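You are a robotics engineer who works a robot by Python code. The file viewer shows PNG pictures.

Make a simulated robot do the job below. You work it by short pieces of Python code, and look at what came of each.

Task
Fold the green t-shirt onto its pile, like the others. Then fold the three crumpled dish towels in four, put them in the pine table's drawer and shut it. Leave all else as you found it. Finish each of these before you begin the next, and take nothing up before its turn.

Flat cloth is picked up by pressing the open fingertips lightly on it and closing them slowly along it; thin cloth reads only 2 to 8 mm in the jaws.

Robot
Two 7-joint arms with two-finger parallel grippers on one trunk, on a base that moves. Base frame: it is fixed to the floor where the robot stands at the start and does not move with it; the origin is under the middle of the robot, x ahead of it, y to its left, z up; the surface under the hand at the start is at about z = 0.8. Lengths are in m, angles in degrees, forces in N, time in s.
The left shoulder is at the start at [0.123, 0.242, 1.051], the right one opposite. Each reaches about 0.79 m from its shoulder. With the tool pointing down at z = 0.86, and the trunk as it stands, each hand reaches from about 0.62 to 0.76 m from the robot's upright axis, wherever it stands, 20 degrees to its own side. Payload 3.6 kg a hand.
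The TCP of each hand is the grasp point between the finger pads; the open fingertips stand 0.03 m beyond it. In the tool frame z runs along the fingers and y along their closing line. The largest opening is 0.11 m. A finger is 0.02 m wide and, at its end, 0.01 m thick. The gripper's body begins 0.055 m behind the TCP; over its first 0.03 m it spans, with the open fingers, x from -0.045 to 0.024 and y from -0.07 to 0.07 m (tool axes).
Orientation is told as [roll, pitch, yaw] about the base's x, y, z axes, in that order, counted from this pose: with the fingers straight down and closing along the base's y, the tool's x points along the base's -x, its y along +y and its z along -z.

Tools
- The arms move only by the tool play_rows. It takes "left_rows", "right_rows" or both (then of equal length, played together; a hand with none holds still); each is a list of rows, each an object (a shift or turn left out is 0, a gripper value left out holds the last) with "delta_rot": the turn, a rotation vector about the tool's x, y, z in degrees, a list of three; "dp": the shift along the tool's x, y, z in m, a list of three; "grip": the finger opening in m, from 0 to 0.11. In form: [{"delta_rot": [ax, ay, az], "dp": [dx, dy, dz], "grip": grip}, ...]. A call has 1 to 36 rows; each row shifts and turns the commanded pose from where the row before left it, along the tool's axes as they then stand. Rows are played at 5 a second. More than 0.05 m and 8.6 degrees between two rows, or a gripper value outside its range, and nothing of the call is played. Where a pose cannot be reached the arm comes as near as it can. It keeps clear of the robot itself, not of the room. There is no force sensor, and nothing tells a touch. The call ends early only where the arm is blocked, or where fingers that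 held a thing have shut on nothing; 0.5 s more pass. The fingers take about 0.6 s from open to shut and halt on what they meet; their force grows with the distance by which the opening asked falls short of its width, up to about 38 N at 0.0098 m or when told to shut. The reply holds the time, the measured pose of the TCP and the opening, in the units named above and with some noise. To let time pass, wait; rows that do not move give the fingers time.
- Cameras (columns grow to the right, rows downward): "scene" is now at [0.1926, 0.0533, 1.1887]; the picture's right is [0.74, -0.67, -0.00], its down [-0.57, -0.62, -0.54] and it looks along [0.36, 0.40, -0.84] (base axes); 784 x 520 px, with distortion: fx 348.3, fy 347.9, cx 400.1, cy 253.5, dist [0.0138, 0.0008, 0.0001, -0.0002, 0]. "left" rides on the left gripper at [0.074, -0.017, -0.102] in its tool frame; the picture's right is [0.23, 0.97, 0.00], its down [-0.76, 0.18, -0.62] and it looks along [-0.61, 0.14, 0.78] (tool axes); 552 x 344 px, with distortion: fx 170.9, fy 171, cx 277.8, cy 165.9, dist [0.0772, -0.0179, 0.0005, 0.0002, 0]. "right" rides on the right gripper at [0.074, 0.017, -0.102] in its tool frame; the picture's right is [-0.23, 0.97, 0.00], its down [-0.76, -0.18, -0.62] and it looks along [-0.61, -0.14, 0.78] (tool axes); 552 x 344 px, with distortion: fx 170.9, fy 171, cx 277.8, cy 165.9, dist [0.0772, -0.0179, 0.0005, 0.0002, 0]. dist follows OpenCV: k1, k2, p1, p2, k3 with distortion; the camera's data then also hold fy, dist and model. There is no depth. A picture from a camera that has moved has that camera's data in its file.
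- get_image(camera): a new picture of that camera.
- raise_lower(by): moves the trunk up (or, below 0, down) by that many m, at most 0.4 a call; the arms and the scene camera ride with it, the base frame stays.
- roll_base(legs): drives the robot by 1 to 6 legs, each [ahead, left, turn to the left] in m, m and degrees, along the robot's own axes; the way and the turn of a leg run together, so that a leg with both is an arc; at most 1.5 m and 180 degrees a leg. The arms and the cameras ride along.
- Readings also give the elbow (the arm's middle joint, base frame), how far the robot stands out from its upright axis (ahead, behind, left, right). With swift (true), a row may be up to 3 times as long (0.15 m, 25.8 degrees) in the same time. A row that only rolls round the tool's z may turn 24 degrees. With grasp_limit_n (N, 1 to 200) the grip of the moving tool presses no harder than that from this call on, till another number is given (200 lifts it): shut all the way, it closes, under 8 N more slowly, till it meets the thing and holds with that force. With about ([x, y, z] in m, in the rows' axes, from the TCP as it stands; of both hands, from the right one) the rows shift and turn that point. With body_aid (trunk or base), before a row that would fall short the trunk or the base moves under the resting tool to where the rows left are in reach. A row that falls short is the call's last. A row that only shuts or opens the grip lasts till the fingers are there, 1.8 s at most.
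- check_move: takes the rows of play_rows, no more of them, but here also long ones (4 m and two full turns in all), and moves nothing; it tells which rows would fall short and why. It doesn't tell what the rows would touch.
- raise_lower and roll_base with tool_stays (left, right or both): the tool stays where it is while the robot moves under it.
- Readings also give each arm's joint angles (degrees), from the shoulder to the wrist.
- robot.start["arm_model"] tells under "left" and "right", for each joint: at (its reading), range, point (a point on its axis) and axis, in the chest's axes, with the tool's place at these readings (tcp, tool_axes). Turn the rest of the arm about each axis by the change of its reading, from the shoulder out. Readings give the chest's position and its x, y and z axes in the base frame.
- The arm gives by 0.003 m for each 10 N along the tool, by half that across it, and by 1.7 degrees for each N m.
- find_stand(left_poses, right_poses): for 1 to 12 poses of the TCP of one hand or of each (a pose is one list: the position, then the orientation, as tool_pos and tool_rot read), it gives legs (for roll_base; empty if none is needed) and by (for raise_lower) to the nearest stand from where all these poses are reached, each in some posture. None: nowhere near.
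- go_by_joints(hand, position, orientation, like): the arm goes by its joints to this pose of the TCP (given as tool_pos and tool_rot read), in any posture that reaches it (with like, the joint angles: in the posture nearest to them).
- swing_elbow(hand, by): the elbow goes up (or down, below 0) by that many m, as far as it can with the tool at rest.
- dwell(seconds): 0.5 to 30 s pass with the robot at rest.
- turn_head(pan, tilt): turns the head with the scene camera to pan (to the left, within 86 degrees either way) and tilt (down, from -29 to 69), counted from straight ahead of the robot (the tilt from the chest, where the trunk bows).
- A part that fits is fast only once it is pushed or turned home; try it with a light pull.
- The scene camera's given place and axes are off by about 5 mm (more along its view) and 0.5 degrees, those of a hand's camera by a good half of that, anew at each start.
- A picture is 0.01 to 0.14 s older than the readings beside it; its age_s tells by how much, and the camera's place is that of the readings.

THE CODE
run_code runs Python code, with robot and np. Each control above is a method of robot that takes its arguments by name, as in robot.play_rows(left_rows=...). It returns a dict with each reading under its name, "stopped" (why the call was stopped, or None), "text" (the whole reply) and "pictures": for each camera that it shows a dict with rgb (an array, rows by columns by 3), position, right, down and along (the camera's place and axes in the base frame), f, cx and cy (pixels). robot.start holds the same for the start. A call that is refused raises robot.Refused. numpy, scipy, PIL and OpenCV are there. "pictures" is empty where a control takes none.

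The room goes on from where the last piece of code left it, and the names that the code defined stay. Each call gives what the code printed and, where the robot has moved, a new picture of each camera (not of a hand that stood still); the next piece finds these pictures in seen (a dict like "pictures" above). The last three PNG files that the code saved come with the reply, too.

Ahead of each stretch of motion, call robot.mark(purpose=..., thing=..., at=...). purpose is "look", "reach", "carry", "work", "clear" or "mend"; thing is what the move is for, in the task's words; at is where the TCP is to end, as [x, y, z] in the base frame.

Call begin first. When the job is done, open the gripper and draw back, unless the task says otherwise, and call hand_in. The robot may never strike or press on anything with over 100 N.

Request:
begin()

```text
The code runs in /workdir/runs/start0.
t: 0.0
left_tool_pos: [0.3415, 0.4599, 0.9664]
left_tool_rot: [-0.4, 0.1, 0.0]
left_opening: 0.11
left_joint angles: [39.6, 133.4, -30.2, 125.5, 147.2, -80.9, 31.6]
left_elbow: [0.0669, 0.4789, 1.2481]
right_tool_pos: [0.3423, 0.0535, 1.0039]
right_tool_rot: [-0.2, 0.1, 0.5]
right_opening: 0.11
right_joint angles: [129.9, 2.6, -81.5, 109.4, -100.9, 110.9, -107.8]
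right_elbow: [0.409, -0.2271, 1.1779]
trunk travel left (down, up): [-0.169, 0.594]
robot x, y, heading: [0.0016, 0.0003, -0.0]
stands out: [0.48, 0.27, 0.55, 0.3]
chest position: [0.1043, 0.0001, 1.0561]
chest axes: [[0.9574, -0.0001, -0.2887], [0.0, 1.0, -0.0002], [0.2887, 0.0002, 0.9574]]
head pan, tilt: [47.6, 57.2]
at 0 s; pictures: scene, right, left
```

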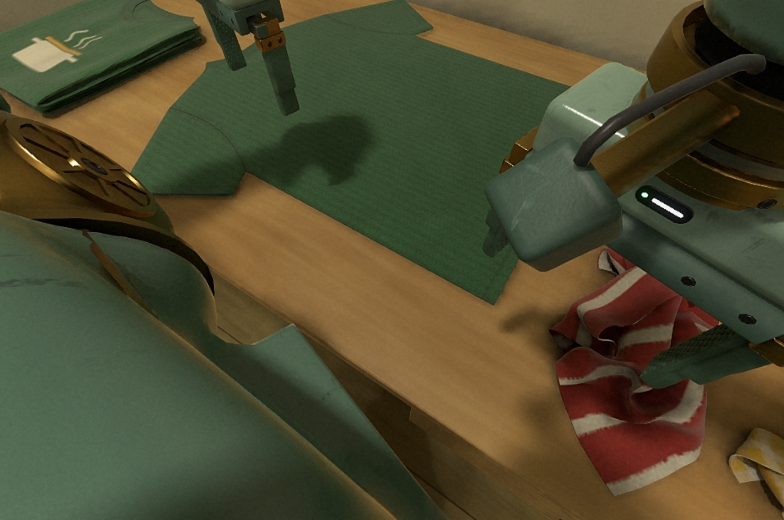

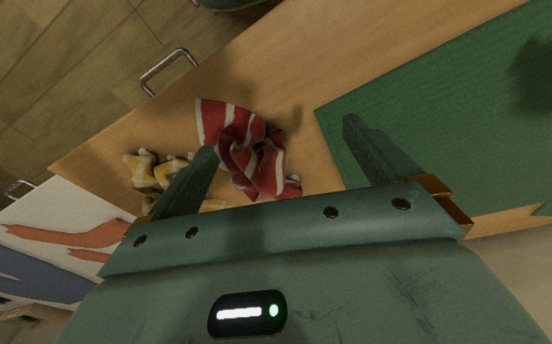

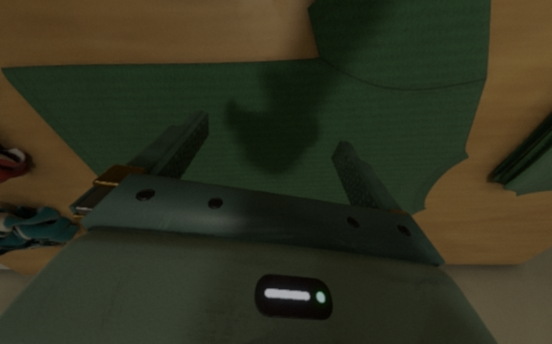

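```python
s=robot.start
for k,v in s.items():
    if k=='pictures':
        for c,p in v.items():
            print(c,{a:(b if a!='rgb' else b.shape) for a,b in p.items()})
    else: print(k,v)
print([m for m in dir(robot) if not m.startswith('_')])
import os; print(os.getcwd(), os.listdir('.'))
```

```text
stopped None
text t: 0.0
left_tool_pos: [0.3415, 0.4599, 0.9664]
left_tool_rot: [-0.4, 0.1, 0.0]
left_opening: 0.11
left_joint angles: [39.6, 133.4, -30.2, 125.5, 147.2, -80.9, 31.6]
left_elbow: [0.0669, 0.4789, 1.2481]
right_tool_pos: [0.3423, 0.0535, 1.0039]
right_tool_rot: [-0.2, 0.1, 0.5]
right_opening: 0.11
right_joint angles: [129.9, 2.6, -81.5, 109.4, -100.9, 110.9, -107.8]
right_elbow: [0.409, -0.2271, 1.1779]
trunk travel left (down, up): [-0.169, 0.594]
robot x, y, heading: [0.0016, 0.0003, -0.0]
stands out: [0.48, 0.27, 0.55, 0.3]
chest position: [0.1043, 0.0001, 1.0561]
chest axes: [[0.9574, -0.0001, -0.2887], [0.0, 1.0, -0.0002], [0.2887, 0.0002, 0.9574]]
head pan, tilt: [47.6, 57.2]
t 0.0
left_tool_pos [0.3415, 0.4599, 0.9664]
left_tool_rot [-0.4, 0.1, 0.0]
left_opening 0.11
left_joint angles [39.6, 133.4, -30.2, 125.5, 147.2, -80.9, 31.6]
left_elbow [0.0669, 0.4789, 1.2481]
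right_tool_pos [0.3423, 0.0535, 1.0039]
right_tool_rot [-0.2, 0.1, 0.5]
right_opening 0.11
right_joint angles [129.9, 2.6, -81.5, 109.4, -100.9, 110.9, -107.8]
right_elbow [0.409, -0.2271, 1.1779]
trunk travel left (down, up) [-0.169, 0.594]
robot x, y, heading [0.0016, 0.0003, -0.0]
stands out [0.48, 0.27, 0.55, 0.3]
chest position [0.1043, 0.0001, 1.0561]
chest axes [[0.9574, -0.0001, -0.2887], [0.0, 1.0, -0.0002], [0.2887, 0.0002, 0.9574]]
head pan, tilt [47.6, 57.2]
scene {'position': array([0.1926, 0.0533, 1.1887]), 'right': array([ 7.389e-01, -6.738e-01, -2.000e-04]), 'down': array([-0.5664, -0.6209, -0.542 ]), 'along': array([ 0.365 ,  0.4006, -0.8404]), 'f': 348.3, 'cx': 400.1, 'cy': 253.5, 'fy': 347.9, 'dist': array([ 0.0138,  0.0008,  0.0001, -0.0002,  0.    ]), 'model': 'radial', 'age_s': 0.051, 'rgb': (520, 784, 3)}
right {'position': array([0.2696, 0.0702, 1.1056]), 'right': array([ 0.2194,  0.9757, -0.0046]), 'down': array([ 0.7645, -0.169 ,  0.6221]), 'along': array([ 0.6061, -0.1401, -0.7829]), 'f': 170.9, 'cx': 277.8, 'cy': 165.9, 'fy': 171.0, 'dist': array([ 0.0772, -0.0179,  0.0005,  0.0002,  0.    ]), 'model': 'radial', 'age_s': 0.046, 'rgb': (344, 552, 3)}
left {'position': array([0.2681, 0.4437, 1.0686]), 'right': array([-0.2266,  0.9739, -0.007 ]), 'down': array([0.7632, 0.1821, 0.6199]), 'along': array([ 0.6051,  0.1351, -0.7847]), 'f': 170.9, 'cx': 277.8, 'cy': 165.9, 'fy': 171.0, 'dist': array([ 0.0772, -0.0179,  0.0005,  0.0002,  0.    ]), 'model': 'radial', 'age_s': 0.024, 'rgb': (344, 552, 3)}
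arm_model {'left': {'at': [39.6, 133.38, -30.19, 125.51, 147.15, -80.9, 31.62], 'range': [[-66.0, 170.0], [-23.0, 147.0], [-147.0, 147.0], [2.0, 144.0], [-164.0, 164.0], [-164.0, 164.0], [-172.0, 172.0]], 'point': [[0.0194, 0.1734, 0.0002], [0.0194, 0.2415, 0.0002], [-0.0217, 0.3095, 0.0497], [-0.0911, 0.4783, 0.1732], [0.0046, 0.4884, 0.1822], [0.1977, 0.4608, 0.1651], [0.2135, 0.4604, 0.1124]], 'axis': [[0.0001, -1.0, -0.0002], [0.7702, -0.0001, 0.6378], [0.4382, -0.7266, -0.5292], [0.0134, 0.5939, -0.8044], [-0.9862, 0.1409, 0.0876], [-0.5806, -0.7337, 0.353], [-0.2879, 0.0069, 0.9576]], 'slides': [False, False, False, False, False, False, False], 'tcp': [0.2524, 0.4595, -0.0169], 'tool_axes': [[-0.9577, 0.0005, -0.2879], [0.0025, 1.0, -0.0064], [0.2879, -0.0069, -0.9576]]}, 'right': {'at': [129.91, 2.63, -81.55, 109.36, -100.94, 110.88, -107.81], 'range': [[-66.0, 170.0], [-23.0, 147.0], [-147.0, 147.0], [2.0, 144.0], [-164.0, 164.0], [-164.0, 164.0], [-172.0, 172.0]], 'point': [[0.0194, -0.1739, 0.0001], [0.0194, -0.2419, 0.0001], [0.0911, -0.2463, 0.0601], [0.2566, -0.2275, 0.2043], [0.2485, -0.1319, 0.2161], [0.1878, 0.0537, 0.2007], [0.2036, 0.0535, 0.148]], 'axis': [[0.0001, -1.0, -0.0002], [0.642, 0.0002, -0.7667], [0.7659, -0.046, 0.6413], [-0.6402, -0.147, 0.754], [-0.3101, 0.9475, -0.0786], [-0.6474, 0.2565, -0.7177], [0.2878, -0.0032, -0.9577]], 'slides': [False, False, False, False, False, False, False], 'tcp': [0.2425, 0.053, 0.0187], 'tool_axes': [[-0.9577, -0.0081, -0.2877], [-0.0068, 1.0, -0.0054], [0.2878, -0.0032, -0.9577]]}}
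['Refused', 'start']
/workdir/runs/start0 ['now.json', '.link', '.new', '.mark', '.shown', 'printed.txt', 'pics']
at 0 s; pictures: none, as the robot has not moved
```

```python
import numpy as np, cv2, pickle
from PIL import Image
from scipy.spatial.transform import Rotation as Rot
np.set_printoptions(precision=4,suppress=True)
def K(p): return np.array([[p['f'],0,p['cx']],[0,p.get('fy',p['f']),p['cy']],[0,0,1]])
def Rc(p):
    M=np.array([p['right'],p['down'],p['along']]).T
    U,_,Vt=np.linalg.svd(M); return U@Vt
def ray(p,u,v):
    n=cv2.undistortPoints(np.array([[[u,v]]],float),K(p),np.array(p['dist'],float))[0,0]
    d=Rc(p)@np.array([n[0],n[1],1]); return d/np.linalg.norm(d)
def hit(p,u,v,z=0.8):
    d=ray(p,u,v); o=np.array(p['position']); return o+d*(z-o[2])/d[2]
def proj(p,X):
    X=np.atleast_2d(np.array(X,float)); c=(X-np.array(p['position']))@Rc(p)
    uv,_=cv2.projectPoints(c,np.zeros(3),np.zeros(3),K(p),np.array(p['dist'],float)); return uv[:,0]
def tri(obs):
    A=np.zeros((3,3));b=np.zeros(3)
    for p,u,v in obs:
        d=ray(p,u,v);M=np.eye(3)-np.outer(d,d);A+=M;b+=M@np.array(p['position'])
    X=np.linalg.solve(A,b)
    return X,[np.round(proj(p,X)[0]-[u,v],1) for p,u,v in obs]
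def ortho(p,x0,x1,y0,y1,z=0.8,res=0.001,grid=True,gain=1.0):
    # picture up = +x, left = +y
    xs=np.arange(x1,x0,-res); ys=np.arange(y1,y0,-res)
    X,Y=np.meshgrid(xs,ys,indexing='ij')
    P=np.stack([X.ravel(),Y.ravel(),np.full(X.size,z)],1)
    c=(P-np.array(p['position']))@Rc(p)
    zz=np.maximum(c[:,2],1e-6); a=c[:,0]/zz;b=c[:,1]/zz;r2=a*a+b*b
    k1,k2,p1,p2,k3=p['dist']; f=1+k1*r2+k2*r2**2+k3*r2**3
    ad=a*f+2*p1*a*b+p2*(r2+2*a*a); bd=b*f+p1*(r2+2*b*b)+2*p2*a*b
    u=ad*p['f']+p['cx']; v=bd*p.get('fy',p['f'])+p['cy']
    bad=(c[:,2]<=0.01)|(r2>3.6); u[bad]=-10;v[bad]=-10
    im=cv2.remap(p['rgb'],u.reshape(X.shape).astype(np.float32),v.reshape(X.shape).astype(np.float32),cv2.INTER_CUBIC)
    im=np.clip(im.astype(float)*gain,0,255).astype(np.uint8)
    if grid: im=addgrid(im,x0,x1,y0,y1,res)
    return im
def addgrid(im,x0,x1,y0,y1,res,step=0.1):
    im=im.copy(); ov=im.copy()
    for x in np.arange(np.ceil(x0/step)*step,x1,step):
        r=int(round((x1-x)/res)); cv2.line(ov,(0,r),(im.shape[1],r),(255,255,255),1); cv2.putText(im,'%.2f'%x,(2,r-3),0,0.45,(255,255,0),1)
    for y in np.arange(np.ceil(y0/step)*step,y1,step):
        c=int(round((y1-y)/res)); cv2.line(ov,(c,0),(c,im.shape[0]),(255,255,255),1); cv2.putText(im,'%.2f'%y,(c+2,12),0,0.45,(255,255,0),1)
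    return cv2.addWeighted(im,0.75,ov,0.25,0)
def save(im,name,scale=1,gain=1.0):
    if scale!=1: im=cv2.resize(im,None,fx=scale,fy=scale,interpolation=cv2.INTER_CUBIC)
    if gain!=1: im=np.clip(im.astype(float)*gain,0,255).astype(np.uint8)
    Image.fromarray(im).save(name)
def pic(c='scene'):
    r=robot.get_image(camera=c); return r['pictures'][c]
P={}
P['s0']=robot.start['pictures']['scene'];P['l0']=robot.start['pictures']['left'];P['r0']=robot.start['pictures']['right']
robot.mark(purpose='look',thing='the pile of folded t-shirts',at=[0.3415,0.4599,0.9664])
r=robot.turn_head(pan=62,tilt=35); print(r['text'])
P['s1']=pic()
save(P['s1']['rgb'],'a.png',2,1.3)
```

```text
t: 1.3
left_tool_pos: [0.3415, 0.4599, 0.9664]
left_tool_rot: [-0.4, 0.1, 0.0]
left_opening: 0.11
left_joint angles: [39.6, 133.4, -30.2, 125.5, 147.2, -80.9, 31.6]
left_elbow: [0.0669, 0.4789, 1.2481]
right_tool_pos: [0.3423, 0.0535, 1.0039]
right_tool_rot: [-0.2, 0.1, 0.5]
right_opening: 0.11
right_joint angles: [129.9, 2.6, -81.5, 109.4, -100.9, 110.9, -107.8]
right_elbow: [0.409, -0.2271, 1.1779]
trunk travel left (down, up): [-0.169, 0.594]
robot x, y, heading: [0.0016, 0.0003, -0.0]
stands out: [0.48, 0.27, 0.55, 0.3]
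chest position: [0.1043, 0.0001, 1.0561]
chest axes: [[0.9574, -0.0001, -0.2887], [0.0, 1.0, -0.0002], [0.2887, 0.0002, 0.9574]]
head pan, tilt: [62.0, 35.1]
at 1 s; pictures: scene, a.png
```

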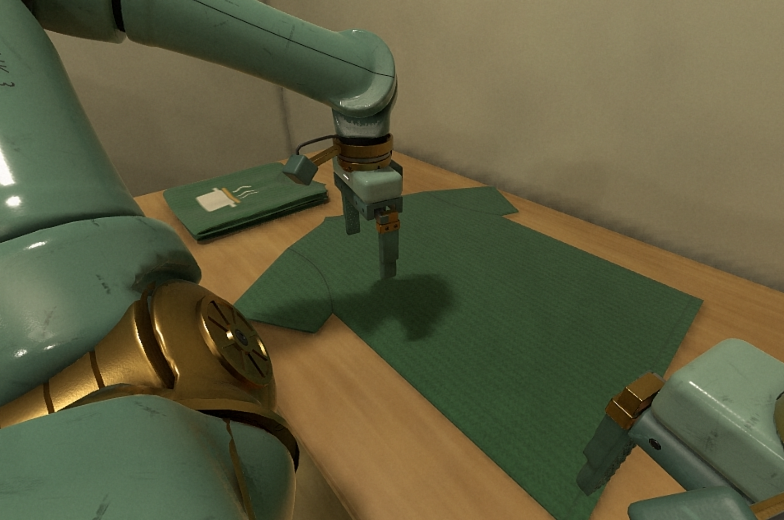

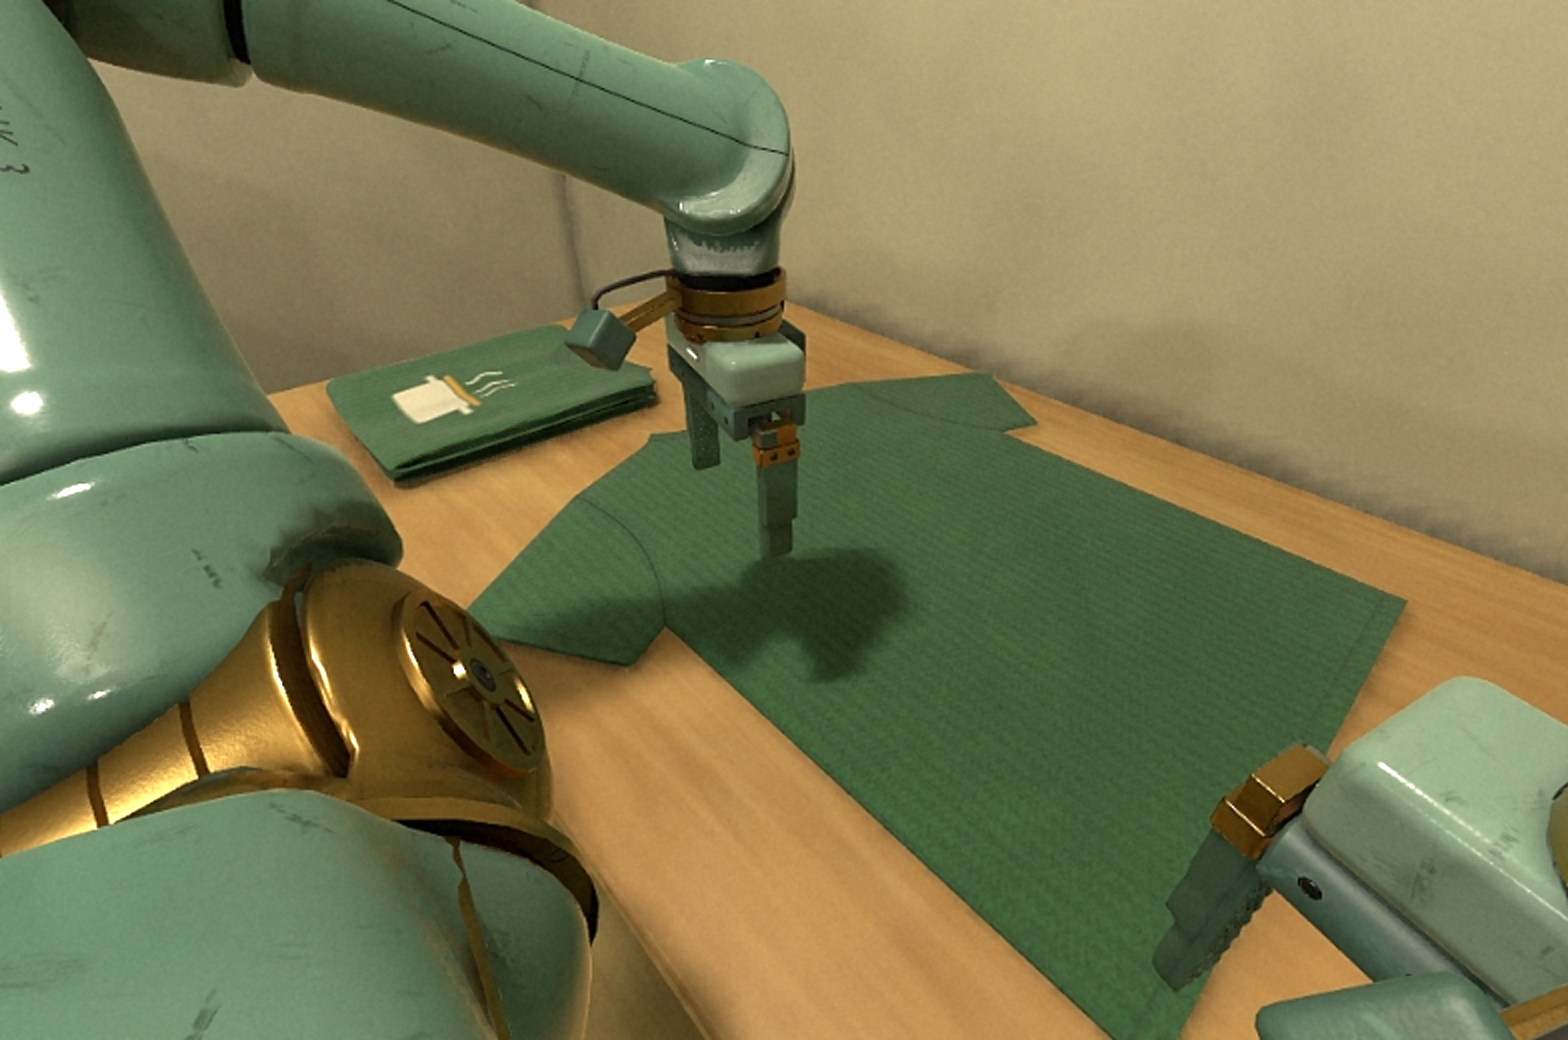

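```python
save(ortho(P['s1'],0.0,1.0,-0.1,1.3,gain=1.3),'a.png')
save(ortho(P['s0'],0.0,1.0,-0.3,1.1,gain=1.3),'b.png')
P['l1']=pic('left')
save(ortho(P['l1'],0.0,1.0,-0.2,1.2,gain=1.8),'c.png')
print(tri([(P['s0'],496,304),(P['l0'],3,68),(P['r0'],314,110)]))
print(tri([(P['s0'],246,172),(P['l0'],320,57),(P['s1'],332,313)]))
```

```text
(array([0.3952, 0.1062, 0.8045]), [array([-0.7,  0. ]), array([-0.3, -1.1]), array([-0.1,  1.1])])
(array([0.2838, 0.5008, 0.8087]), [array([0.3, 0.4]), array([ 0.7, -1.6]), array([ 0.9, -0.6])])
at 1 s; pictures: a.png, b.png, c.png
```

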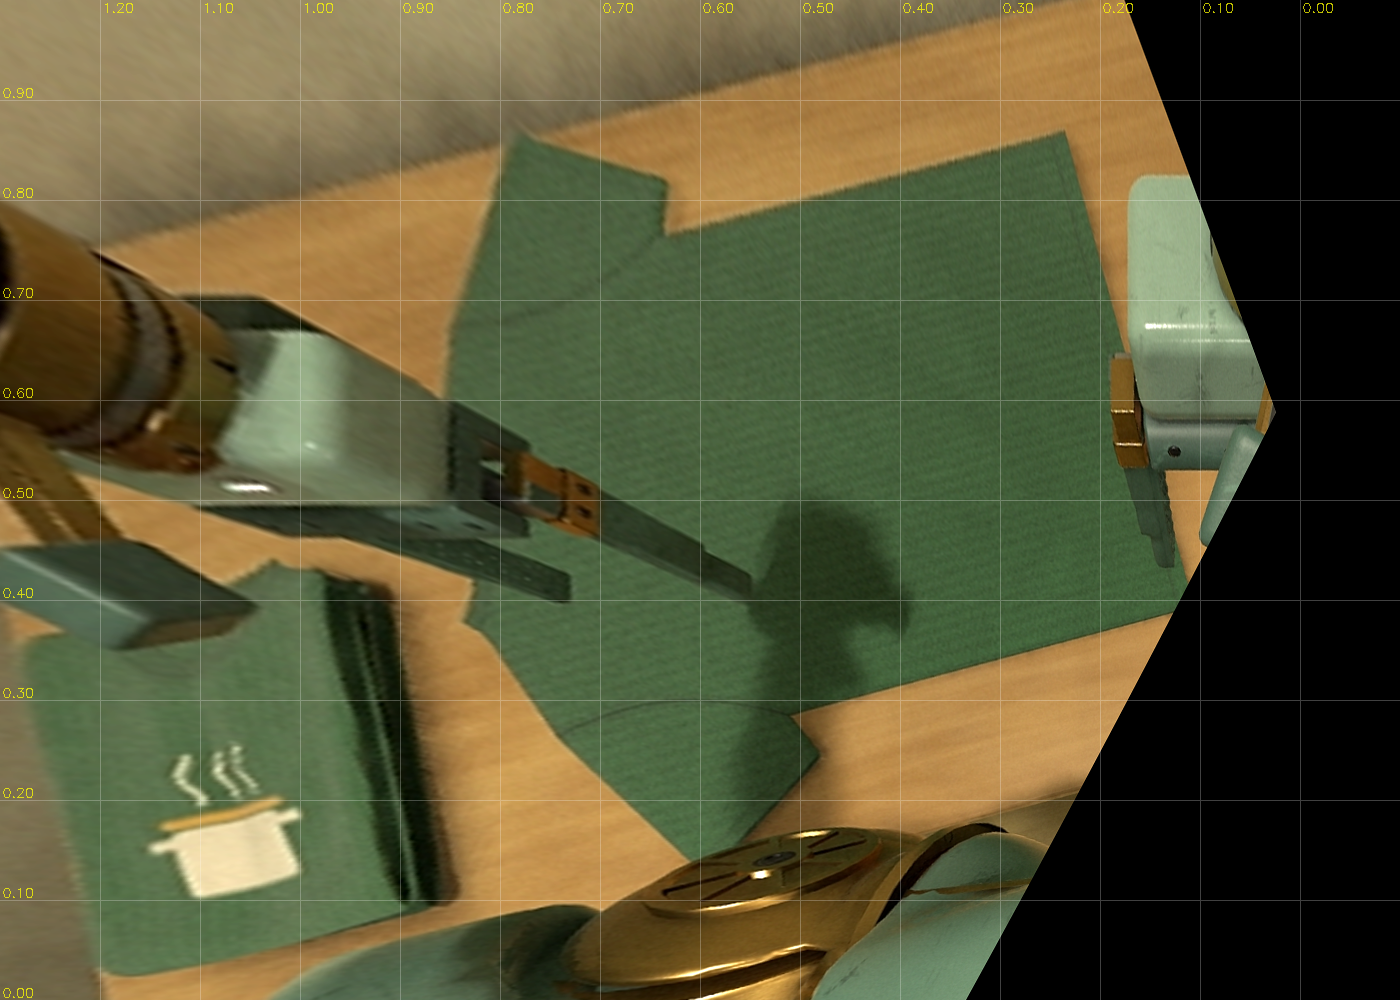

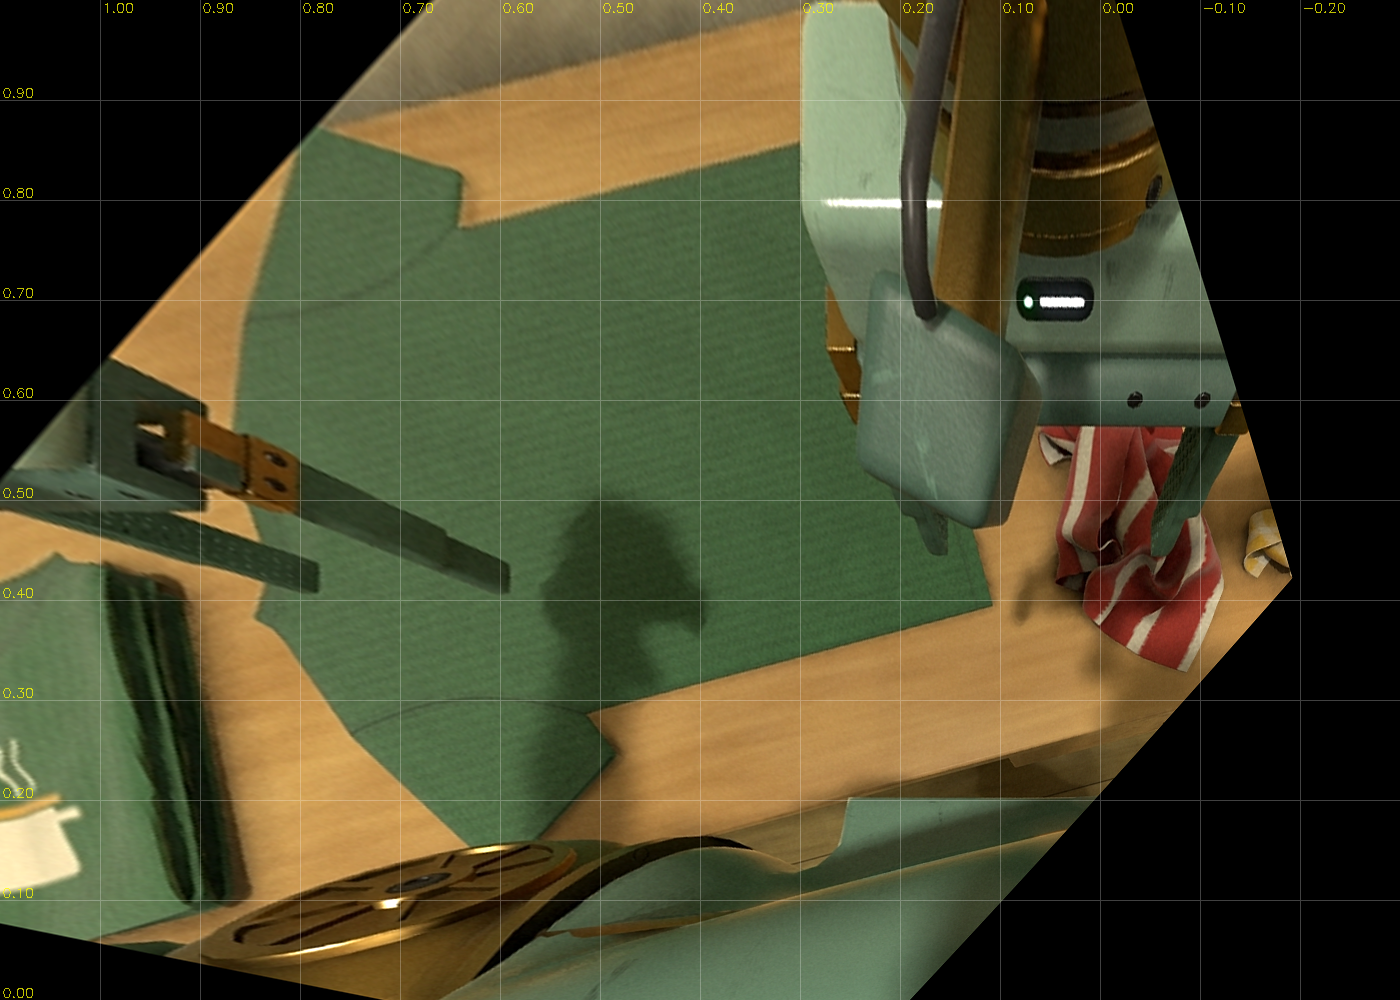

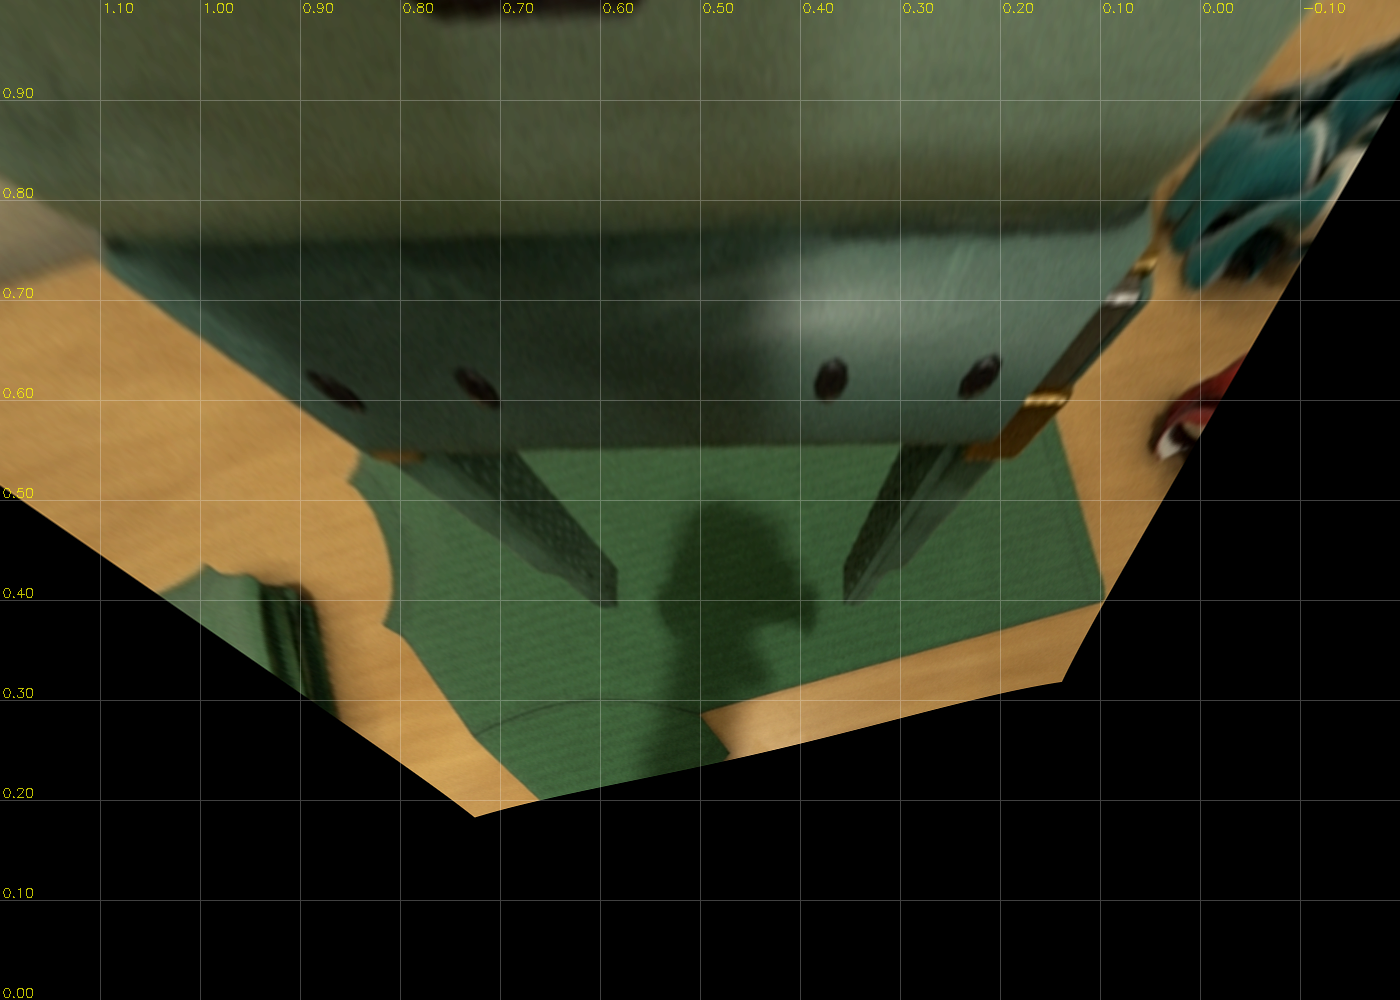

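```python
R0=np.diag([-1.,1,-1])
def rpy2R(r): return Rot.from_euler('xyz',r,degrees=True).as_matrix()@R0
def R2rpy(R): return Rot.from_matrix(R@R0).as_euler('xyz',degrees=True)
for nm,pp,uvs in [('far edge',P['s1'],[(500,190),(600,228),(700,261),(780,289)]),('near edge',P['s0'],[(215,271),(300,332),(400,398),(560,508)])]:
    Q=np.array([hit(pp,*uv,0.803) for uv in uvs]);print(nm,Q,np.degrees(np.arctan2(*(Q[0]-Q[-1])[[1,0]]))-90)
TH=np.radians(14.3)
nv=np.array([np.cos(TH),np.sin(TH),0]);tv=np.array([-np.sin(TH),np.cos(TH),0]);zv=np.array([0,0,1.])
RT=np.array([nv,tv,zv]).T
def W(n,t,z): return RT@np.array([n,t,z],float)
def T(X): return np.array(X,float)@RT
def Rt(yaw=0,pitch=0,roll=0):
    # table frame; pitch>0: fingers lean away from robot (+n); 
    return RT@Rot.from_euler('z',yaw,degrees=True).as_matrix()@Rot.from_euler('y',-pitch,degrees=True).as_matrix()@Rot.from_euler('x',roll,degrees=True).as_matrix()@R0
def pose(n,t,z,**k): return [float(a) for a in list(W(n,t,z))+list(R2rpy(Rt(**k)))]
for n,pt in [(0.88,0),(0.88,30),(1.0,30),(1.0,45)]:
    r=robot.find_stand(left_poses=[pose(n,0.55,0.825,pitch=pt)],right_poses=[pose(0.88,0.04,0.825,pitch=pt)])
    print(n,pt,r['text'])
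```

```text
far edge [[0.8595 0.7487 0.803 ]
 [0.9228 0.4794 0.803 ]
 [0.9838 0.3008 0.803 ]
 [1.0155 0.1879 0.803 ]] 15.548773769667875
near edge [[ 0.1684  0.3762  0.803 ]
 [ 0.2029  0.2353  0.803 ]
 [ 0.2398  0.1053  0.803 ]
 [ 0.2836 -0.0578  0.803 ]] 14.862264640989252
0.88 0 legs: None
by: None
0.88 30 legs: [[0.075, 0.45, 0.0], [0.0, 0.0, 15.0]]
by: 0.1
1.0 30 legs: None
by: None
1.0 45 legs: None
by: None
at 1 s; pictures: scene
```

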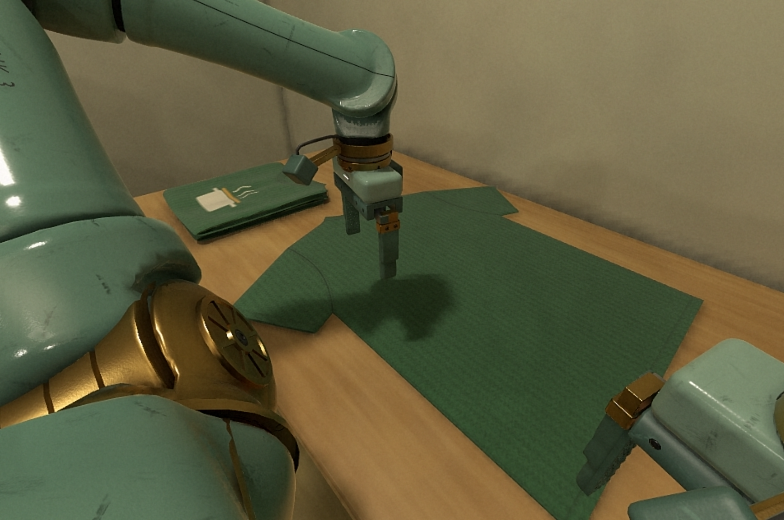

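```python
P['r1']=pic('right')
save(P['r1']['rgb'],'a.png',3,1.5)
save(P['s0']['rgb'][0:160,0:260],'b.png',5,1.5)
save(P['s1']['rgb'][140:260,140:360],'c.png',6,1.5)
```

```text
at 1 s; pictures: a.png, b.png, c.png
```

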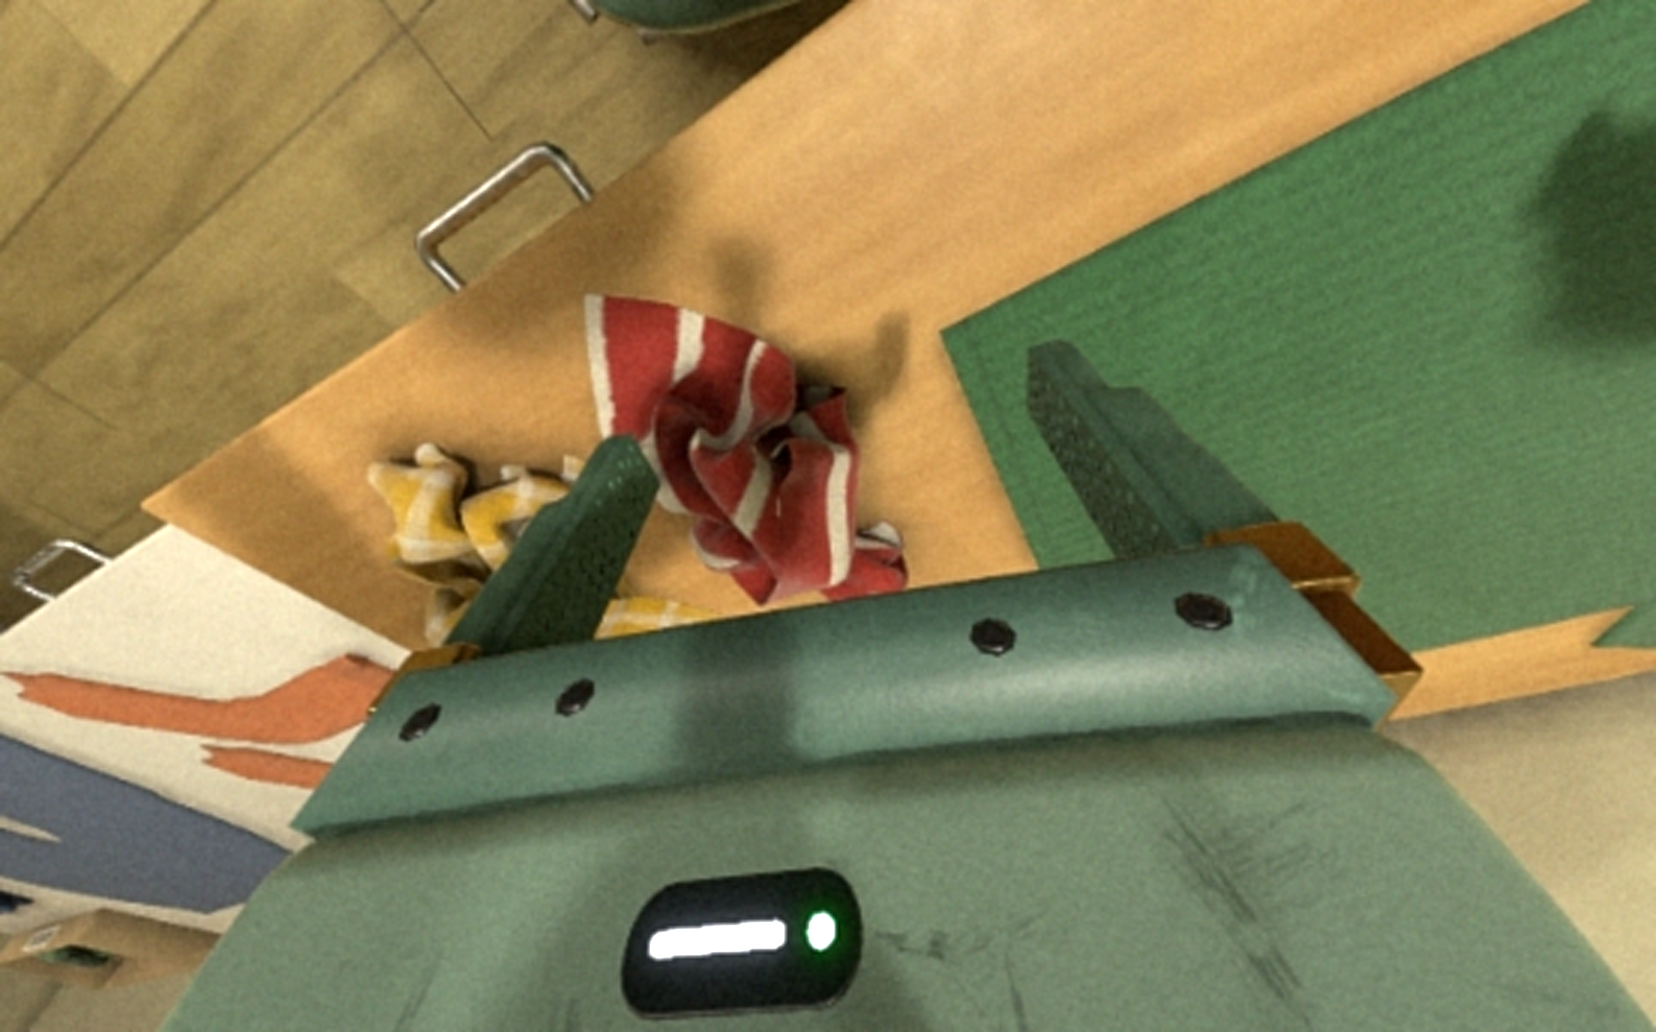

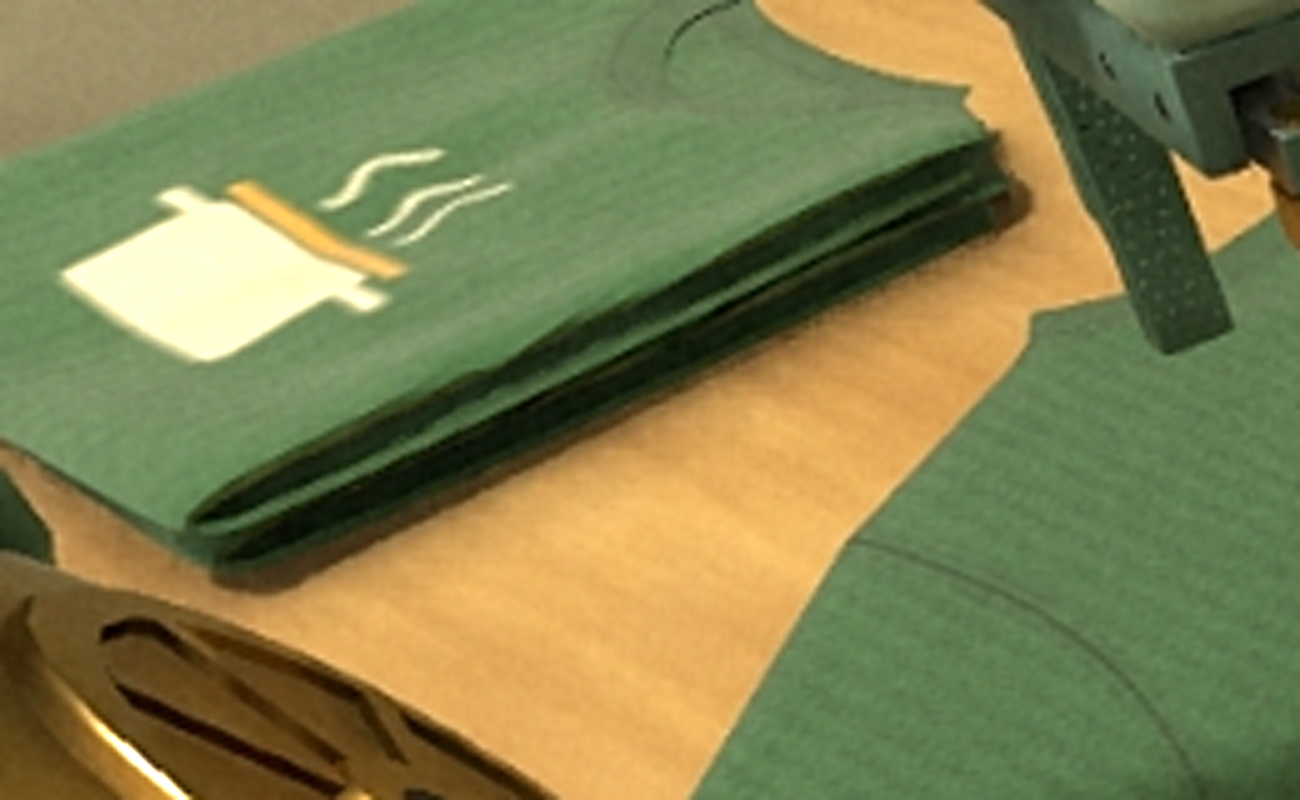

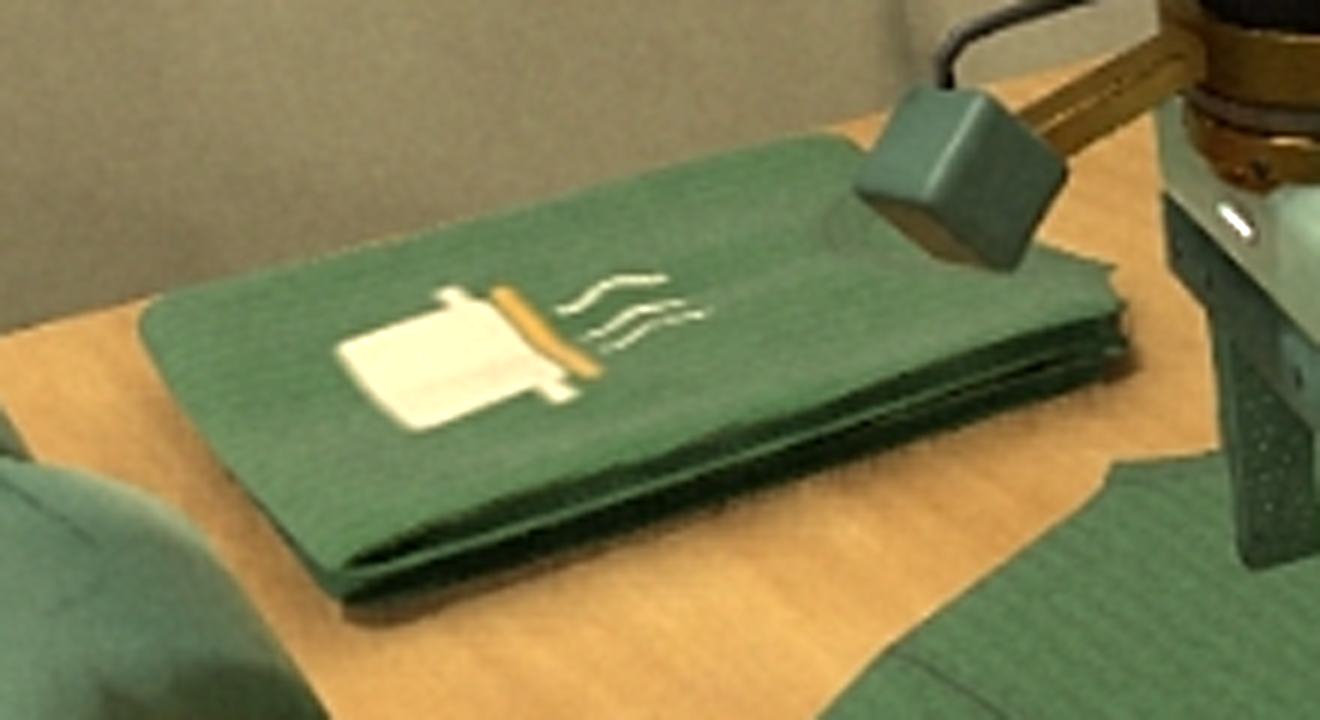

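```python
TH=np.radians(14.8)
nv=np.array([np.cos(TH),np.sin(TH),0]);tv=np.array([-np.sin(TH),np.cos(TH),0])
RT=np.array([nv,tv,zv]).T
LAST=dict(r) if 'left_tool_pos' in r else dict(robot.start)
def L(a): return [float(x) for x in a]
def show(r):
    global LAST
    LAST=r
    for h in ('left','right'):
        R=RT.T@rpy2R(r[h+'_tool_rot'])
        print(h,'ntz',T(r[h+'_tool_pos']),'ypr',np.round(Rot.from_matrix(R@R0).as_euler('ZYX',degrees=True)*[1,-1,1],1),'open',r[h+'_opening'],'q',r[h+'_joint angles'],'elb',T(r[h+'_elbow']))
    b=r['robot x, y, heading']
    print('t',r['t'],'base nt',T([b[0],b[1],0])[:2],'hd',round(b[2]-np.degrees(TH),1),'chest',T(r['chest position']),'bow',round(np.degrees(np.arcsin(r['chest axes'][2][0]*nv[0]+r['chest axes'][2][1]*nv[1])),1),'travel',r['trunk travel left (down, up)'],'out',r['stands out'],'stopped',r['stopped'])
def leg_to(n,t,hd=0):
    b=LAST['robot x, y, heading']; h0=np.radians(b[2]); dth=np.radians(hd)+TH-h0
    d=W(n,t,0)[:2]-np.array(b[:2]); a=h0+dth/2
    s=1 if abs(dth)<1e-4 else np.sin(dth/2)/(dth/2)
    v=np.array([[np.cos(a),np.sin(a)],[-np.sin(a),np.cos(a)]])@d/s
    return L([v[0],v[1],np.degrees(dth)])
robot.mark(purpose='reach',thing='green t-shirt',at=L(W(0.31,0.52,1.1)))
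r=robot.raise_lower(by=0.2); show(r)
r=robot.roll_base(legs=[leg_to(-0.03,0.29)]); show(r)
r=robot.turn_head(pan=12,tilt=48); show(r)
```

```text
left ntz [0.4482 0.3569 1.1656] ypr [-14.7  -0.2  -0.5] open 0.11 q [9.2, 129.3, -14.2, 113.8, 148.3, -81.0, 33.6] elb [0.1914 0.4541 1.4469]
right ntz [ 0.345  -0.0354  1.2022] ypr [-14.4  -0.1  -0.2] open 0.11 q [125.5, 3.9, -94.5, 98.5, -91.7, 101.3, -120.1] elb [ 0.2546 -0.3092  1.4089]
t 4.3 base nt [ 0.0017 -0.0001] hd -14.8 chest [ 0.0337 -0.0085  1.2552] bow 5.2 travel [-0.369, 0.394] out [0.41, 0.27, 0.56, 0.3] stopped None
left ntz [0.3083 0.7508 1.1667] ypr [ 0.3 -0.2 -0.5] open 0.11 q [9.3, 129.3, -14.3, 113.8, 148.4, -81.0, 33.5] elb [0.0339 0.7782 1.447 ]
right ntz [0.3103 0.3445 1.2037] ypr [ 0.6 -0.  -0.2] open 0.11 q [125.6, 4.1, -94.4, 98.5, -91.7, 101.5, -120.2] elb [0.2931 0.0568 1.4101]
t 7.2 base nt [-0.0356  0.2913] hd -0.0 chest [0.0021 0.2904 1.2552] bow 5.4 travel [-0.369, 0.394] out [0.41, 0.31, 0.56, 0.3] stopped None
left ntz [0.3082 0.7512 1.1664] ypr [ 0.3 -0.2 -0.5] open 0.11 q [9.3, 129.4, -14.3, 113.8, 148.4, -81.0, 33.5] elb [0.0347 0.7778 1.4471]
right ntz [0.3101 0.3449 1.2038] ypr [ 0.6 -0.  -0.2] open 0.11 q [125.6, 4.1, -94.4, 98.5, -91.7, 101.4, -120.2] elb [0.2931 0.0568 1.4101]
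t 8.8 base nt [-0.0355  0.291 ] hd -0.0 chest [0.0019 0.2909 1.2553] bow 5.4 travel [-0.369, 0.394] out [0.41, 0.31, 0.56, 0.3] stopped None
at 9 s; pictures: scene, right, left
```

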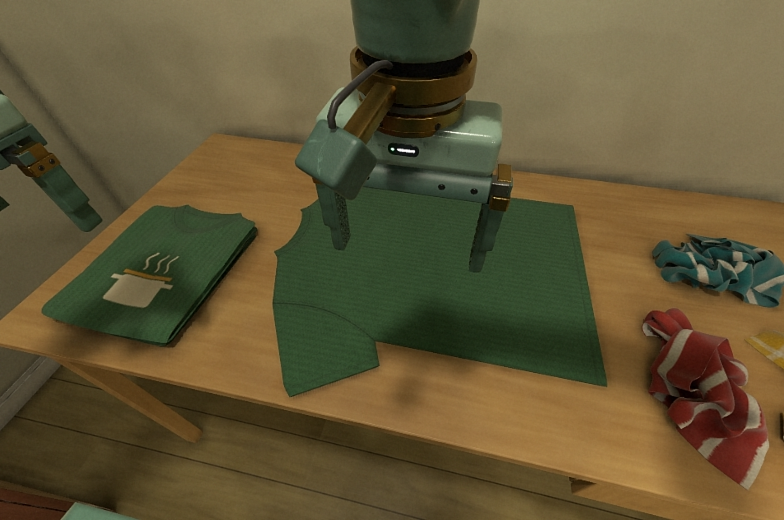

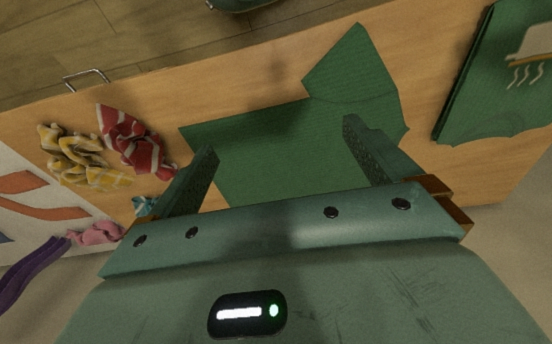

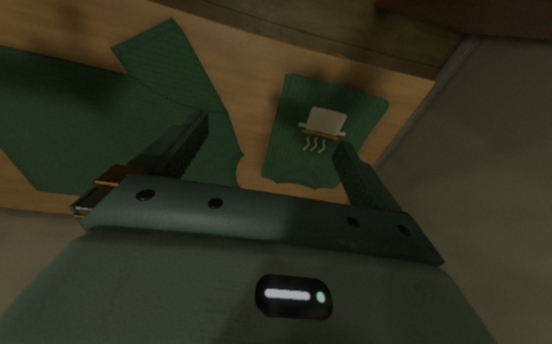

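```python
def ortho(p,n0,n1,t0,t1,z=0.803,res=0.001,grid=True,gain=1.3,step=0.1):
    xs=np.arange(n1,n0,-res); ys=np.arange(t1,t0,-res)
    X,Y=np.meshgrid(xs,ys,indexing='ij')
    Pw=np.stack([X.ravel(),Y.ravel(),np.full(X.size,z)],1)@RT.T
    c=(Pw-np.array(p['position']))@Rc(p)
    zz=np.maximum(c[:,2],1e-6); a=c[:,0]/zz;b=c[:,1]/zz;r2=a*a+b*b
    k1,k2,p1,p2,k3=p['dist']; f=1+k1*r2+k2*r2**2+k3*r2**3
    ad=a*f+2*p1*a*b+p2*(r2+2*a*a); bd=b*f+p1*(r2+2*b*b)+2*p2*a*b
    u=ad*p['f']+p['cx']; v=bd*p.get('fy',p['f'])+p['cy']
    bad=(c[:,2]<=0.01)|(r2>3.6); u[bad]=-10;v[bad]=-10
    im=cv2.remap(p['rgb'],u.reshape(X.shape).astype(np.float32),v.reshape(X.shape).astype(np.float32),cv2.INTER_CUBIC)
    im=np.clip(im.astype(float)*gain,0,255).astype(np.uint8)
    if grid: im=addgrid(im,n0,n1,t0,t1,res,step)
    return im
P['s2']=pic();P['l2']=pic('left');P['r2']=pic('right')
save(ortho(P['s2'],0.1,1.1,-0.4,1.25),'a.png')
save(P['l2']['rgb'],'b.png',3,2.2)
save(P['s2']['rgb'][180:400,0:330],'c.png',4,1.5)
```

```text
at 9 s; pictures: a.png, b.png, c.png
```

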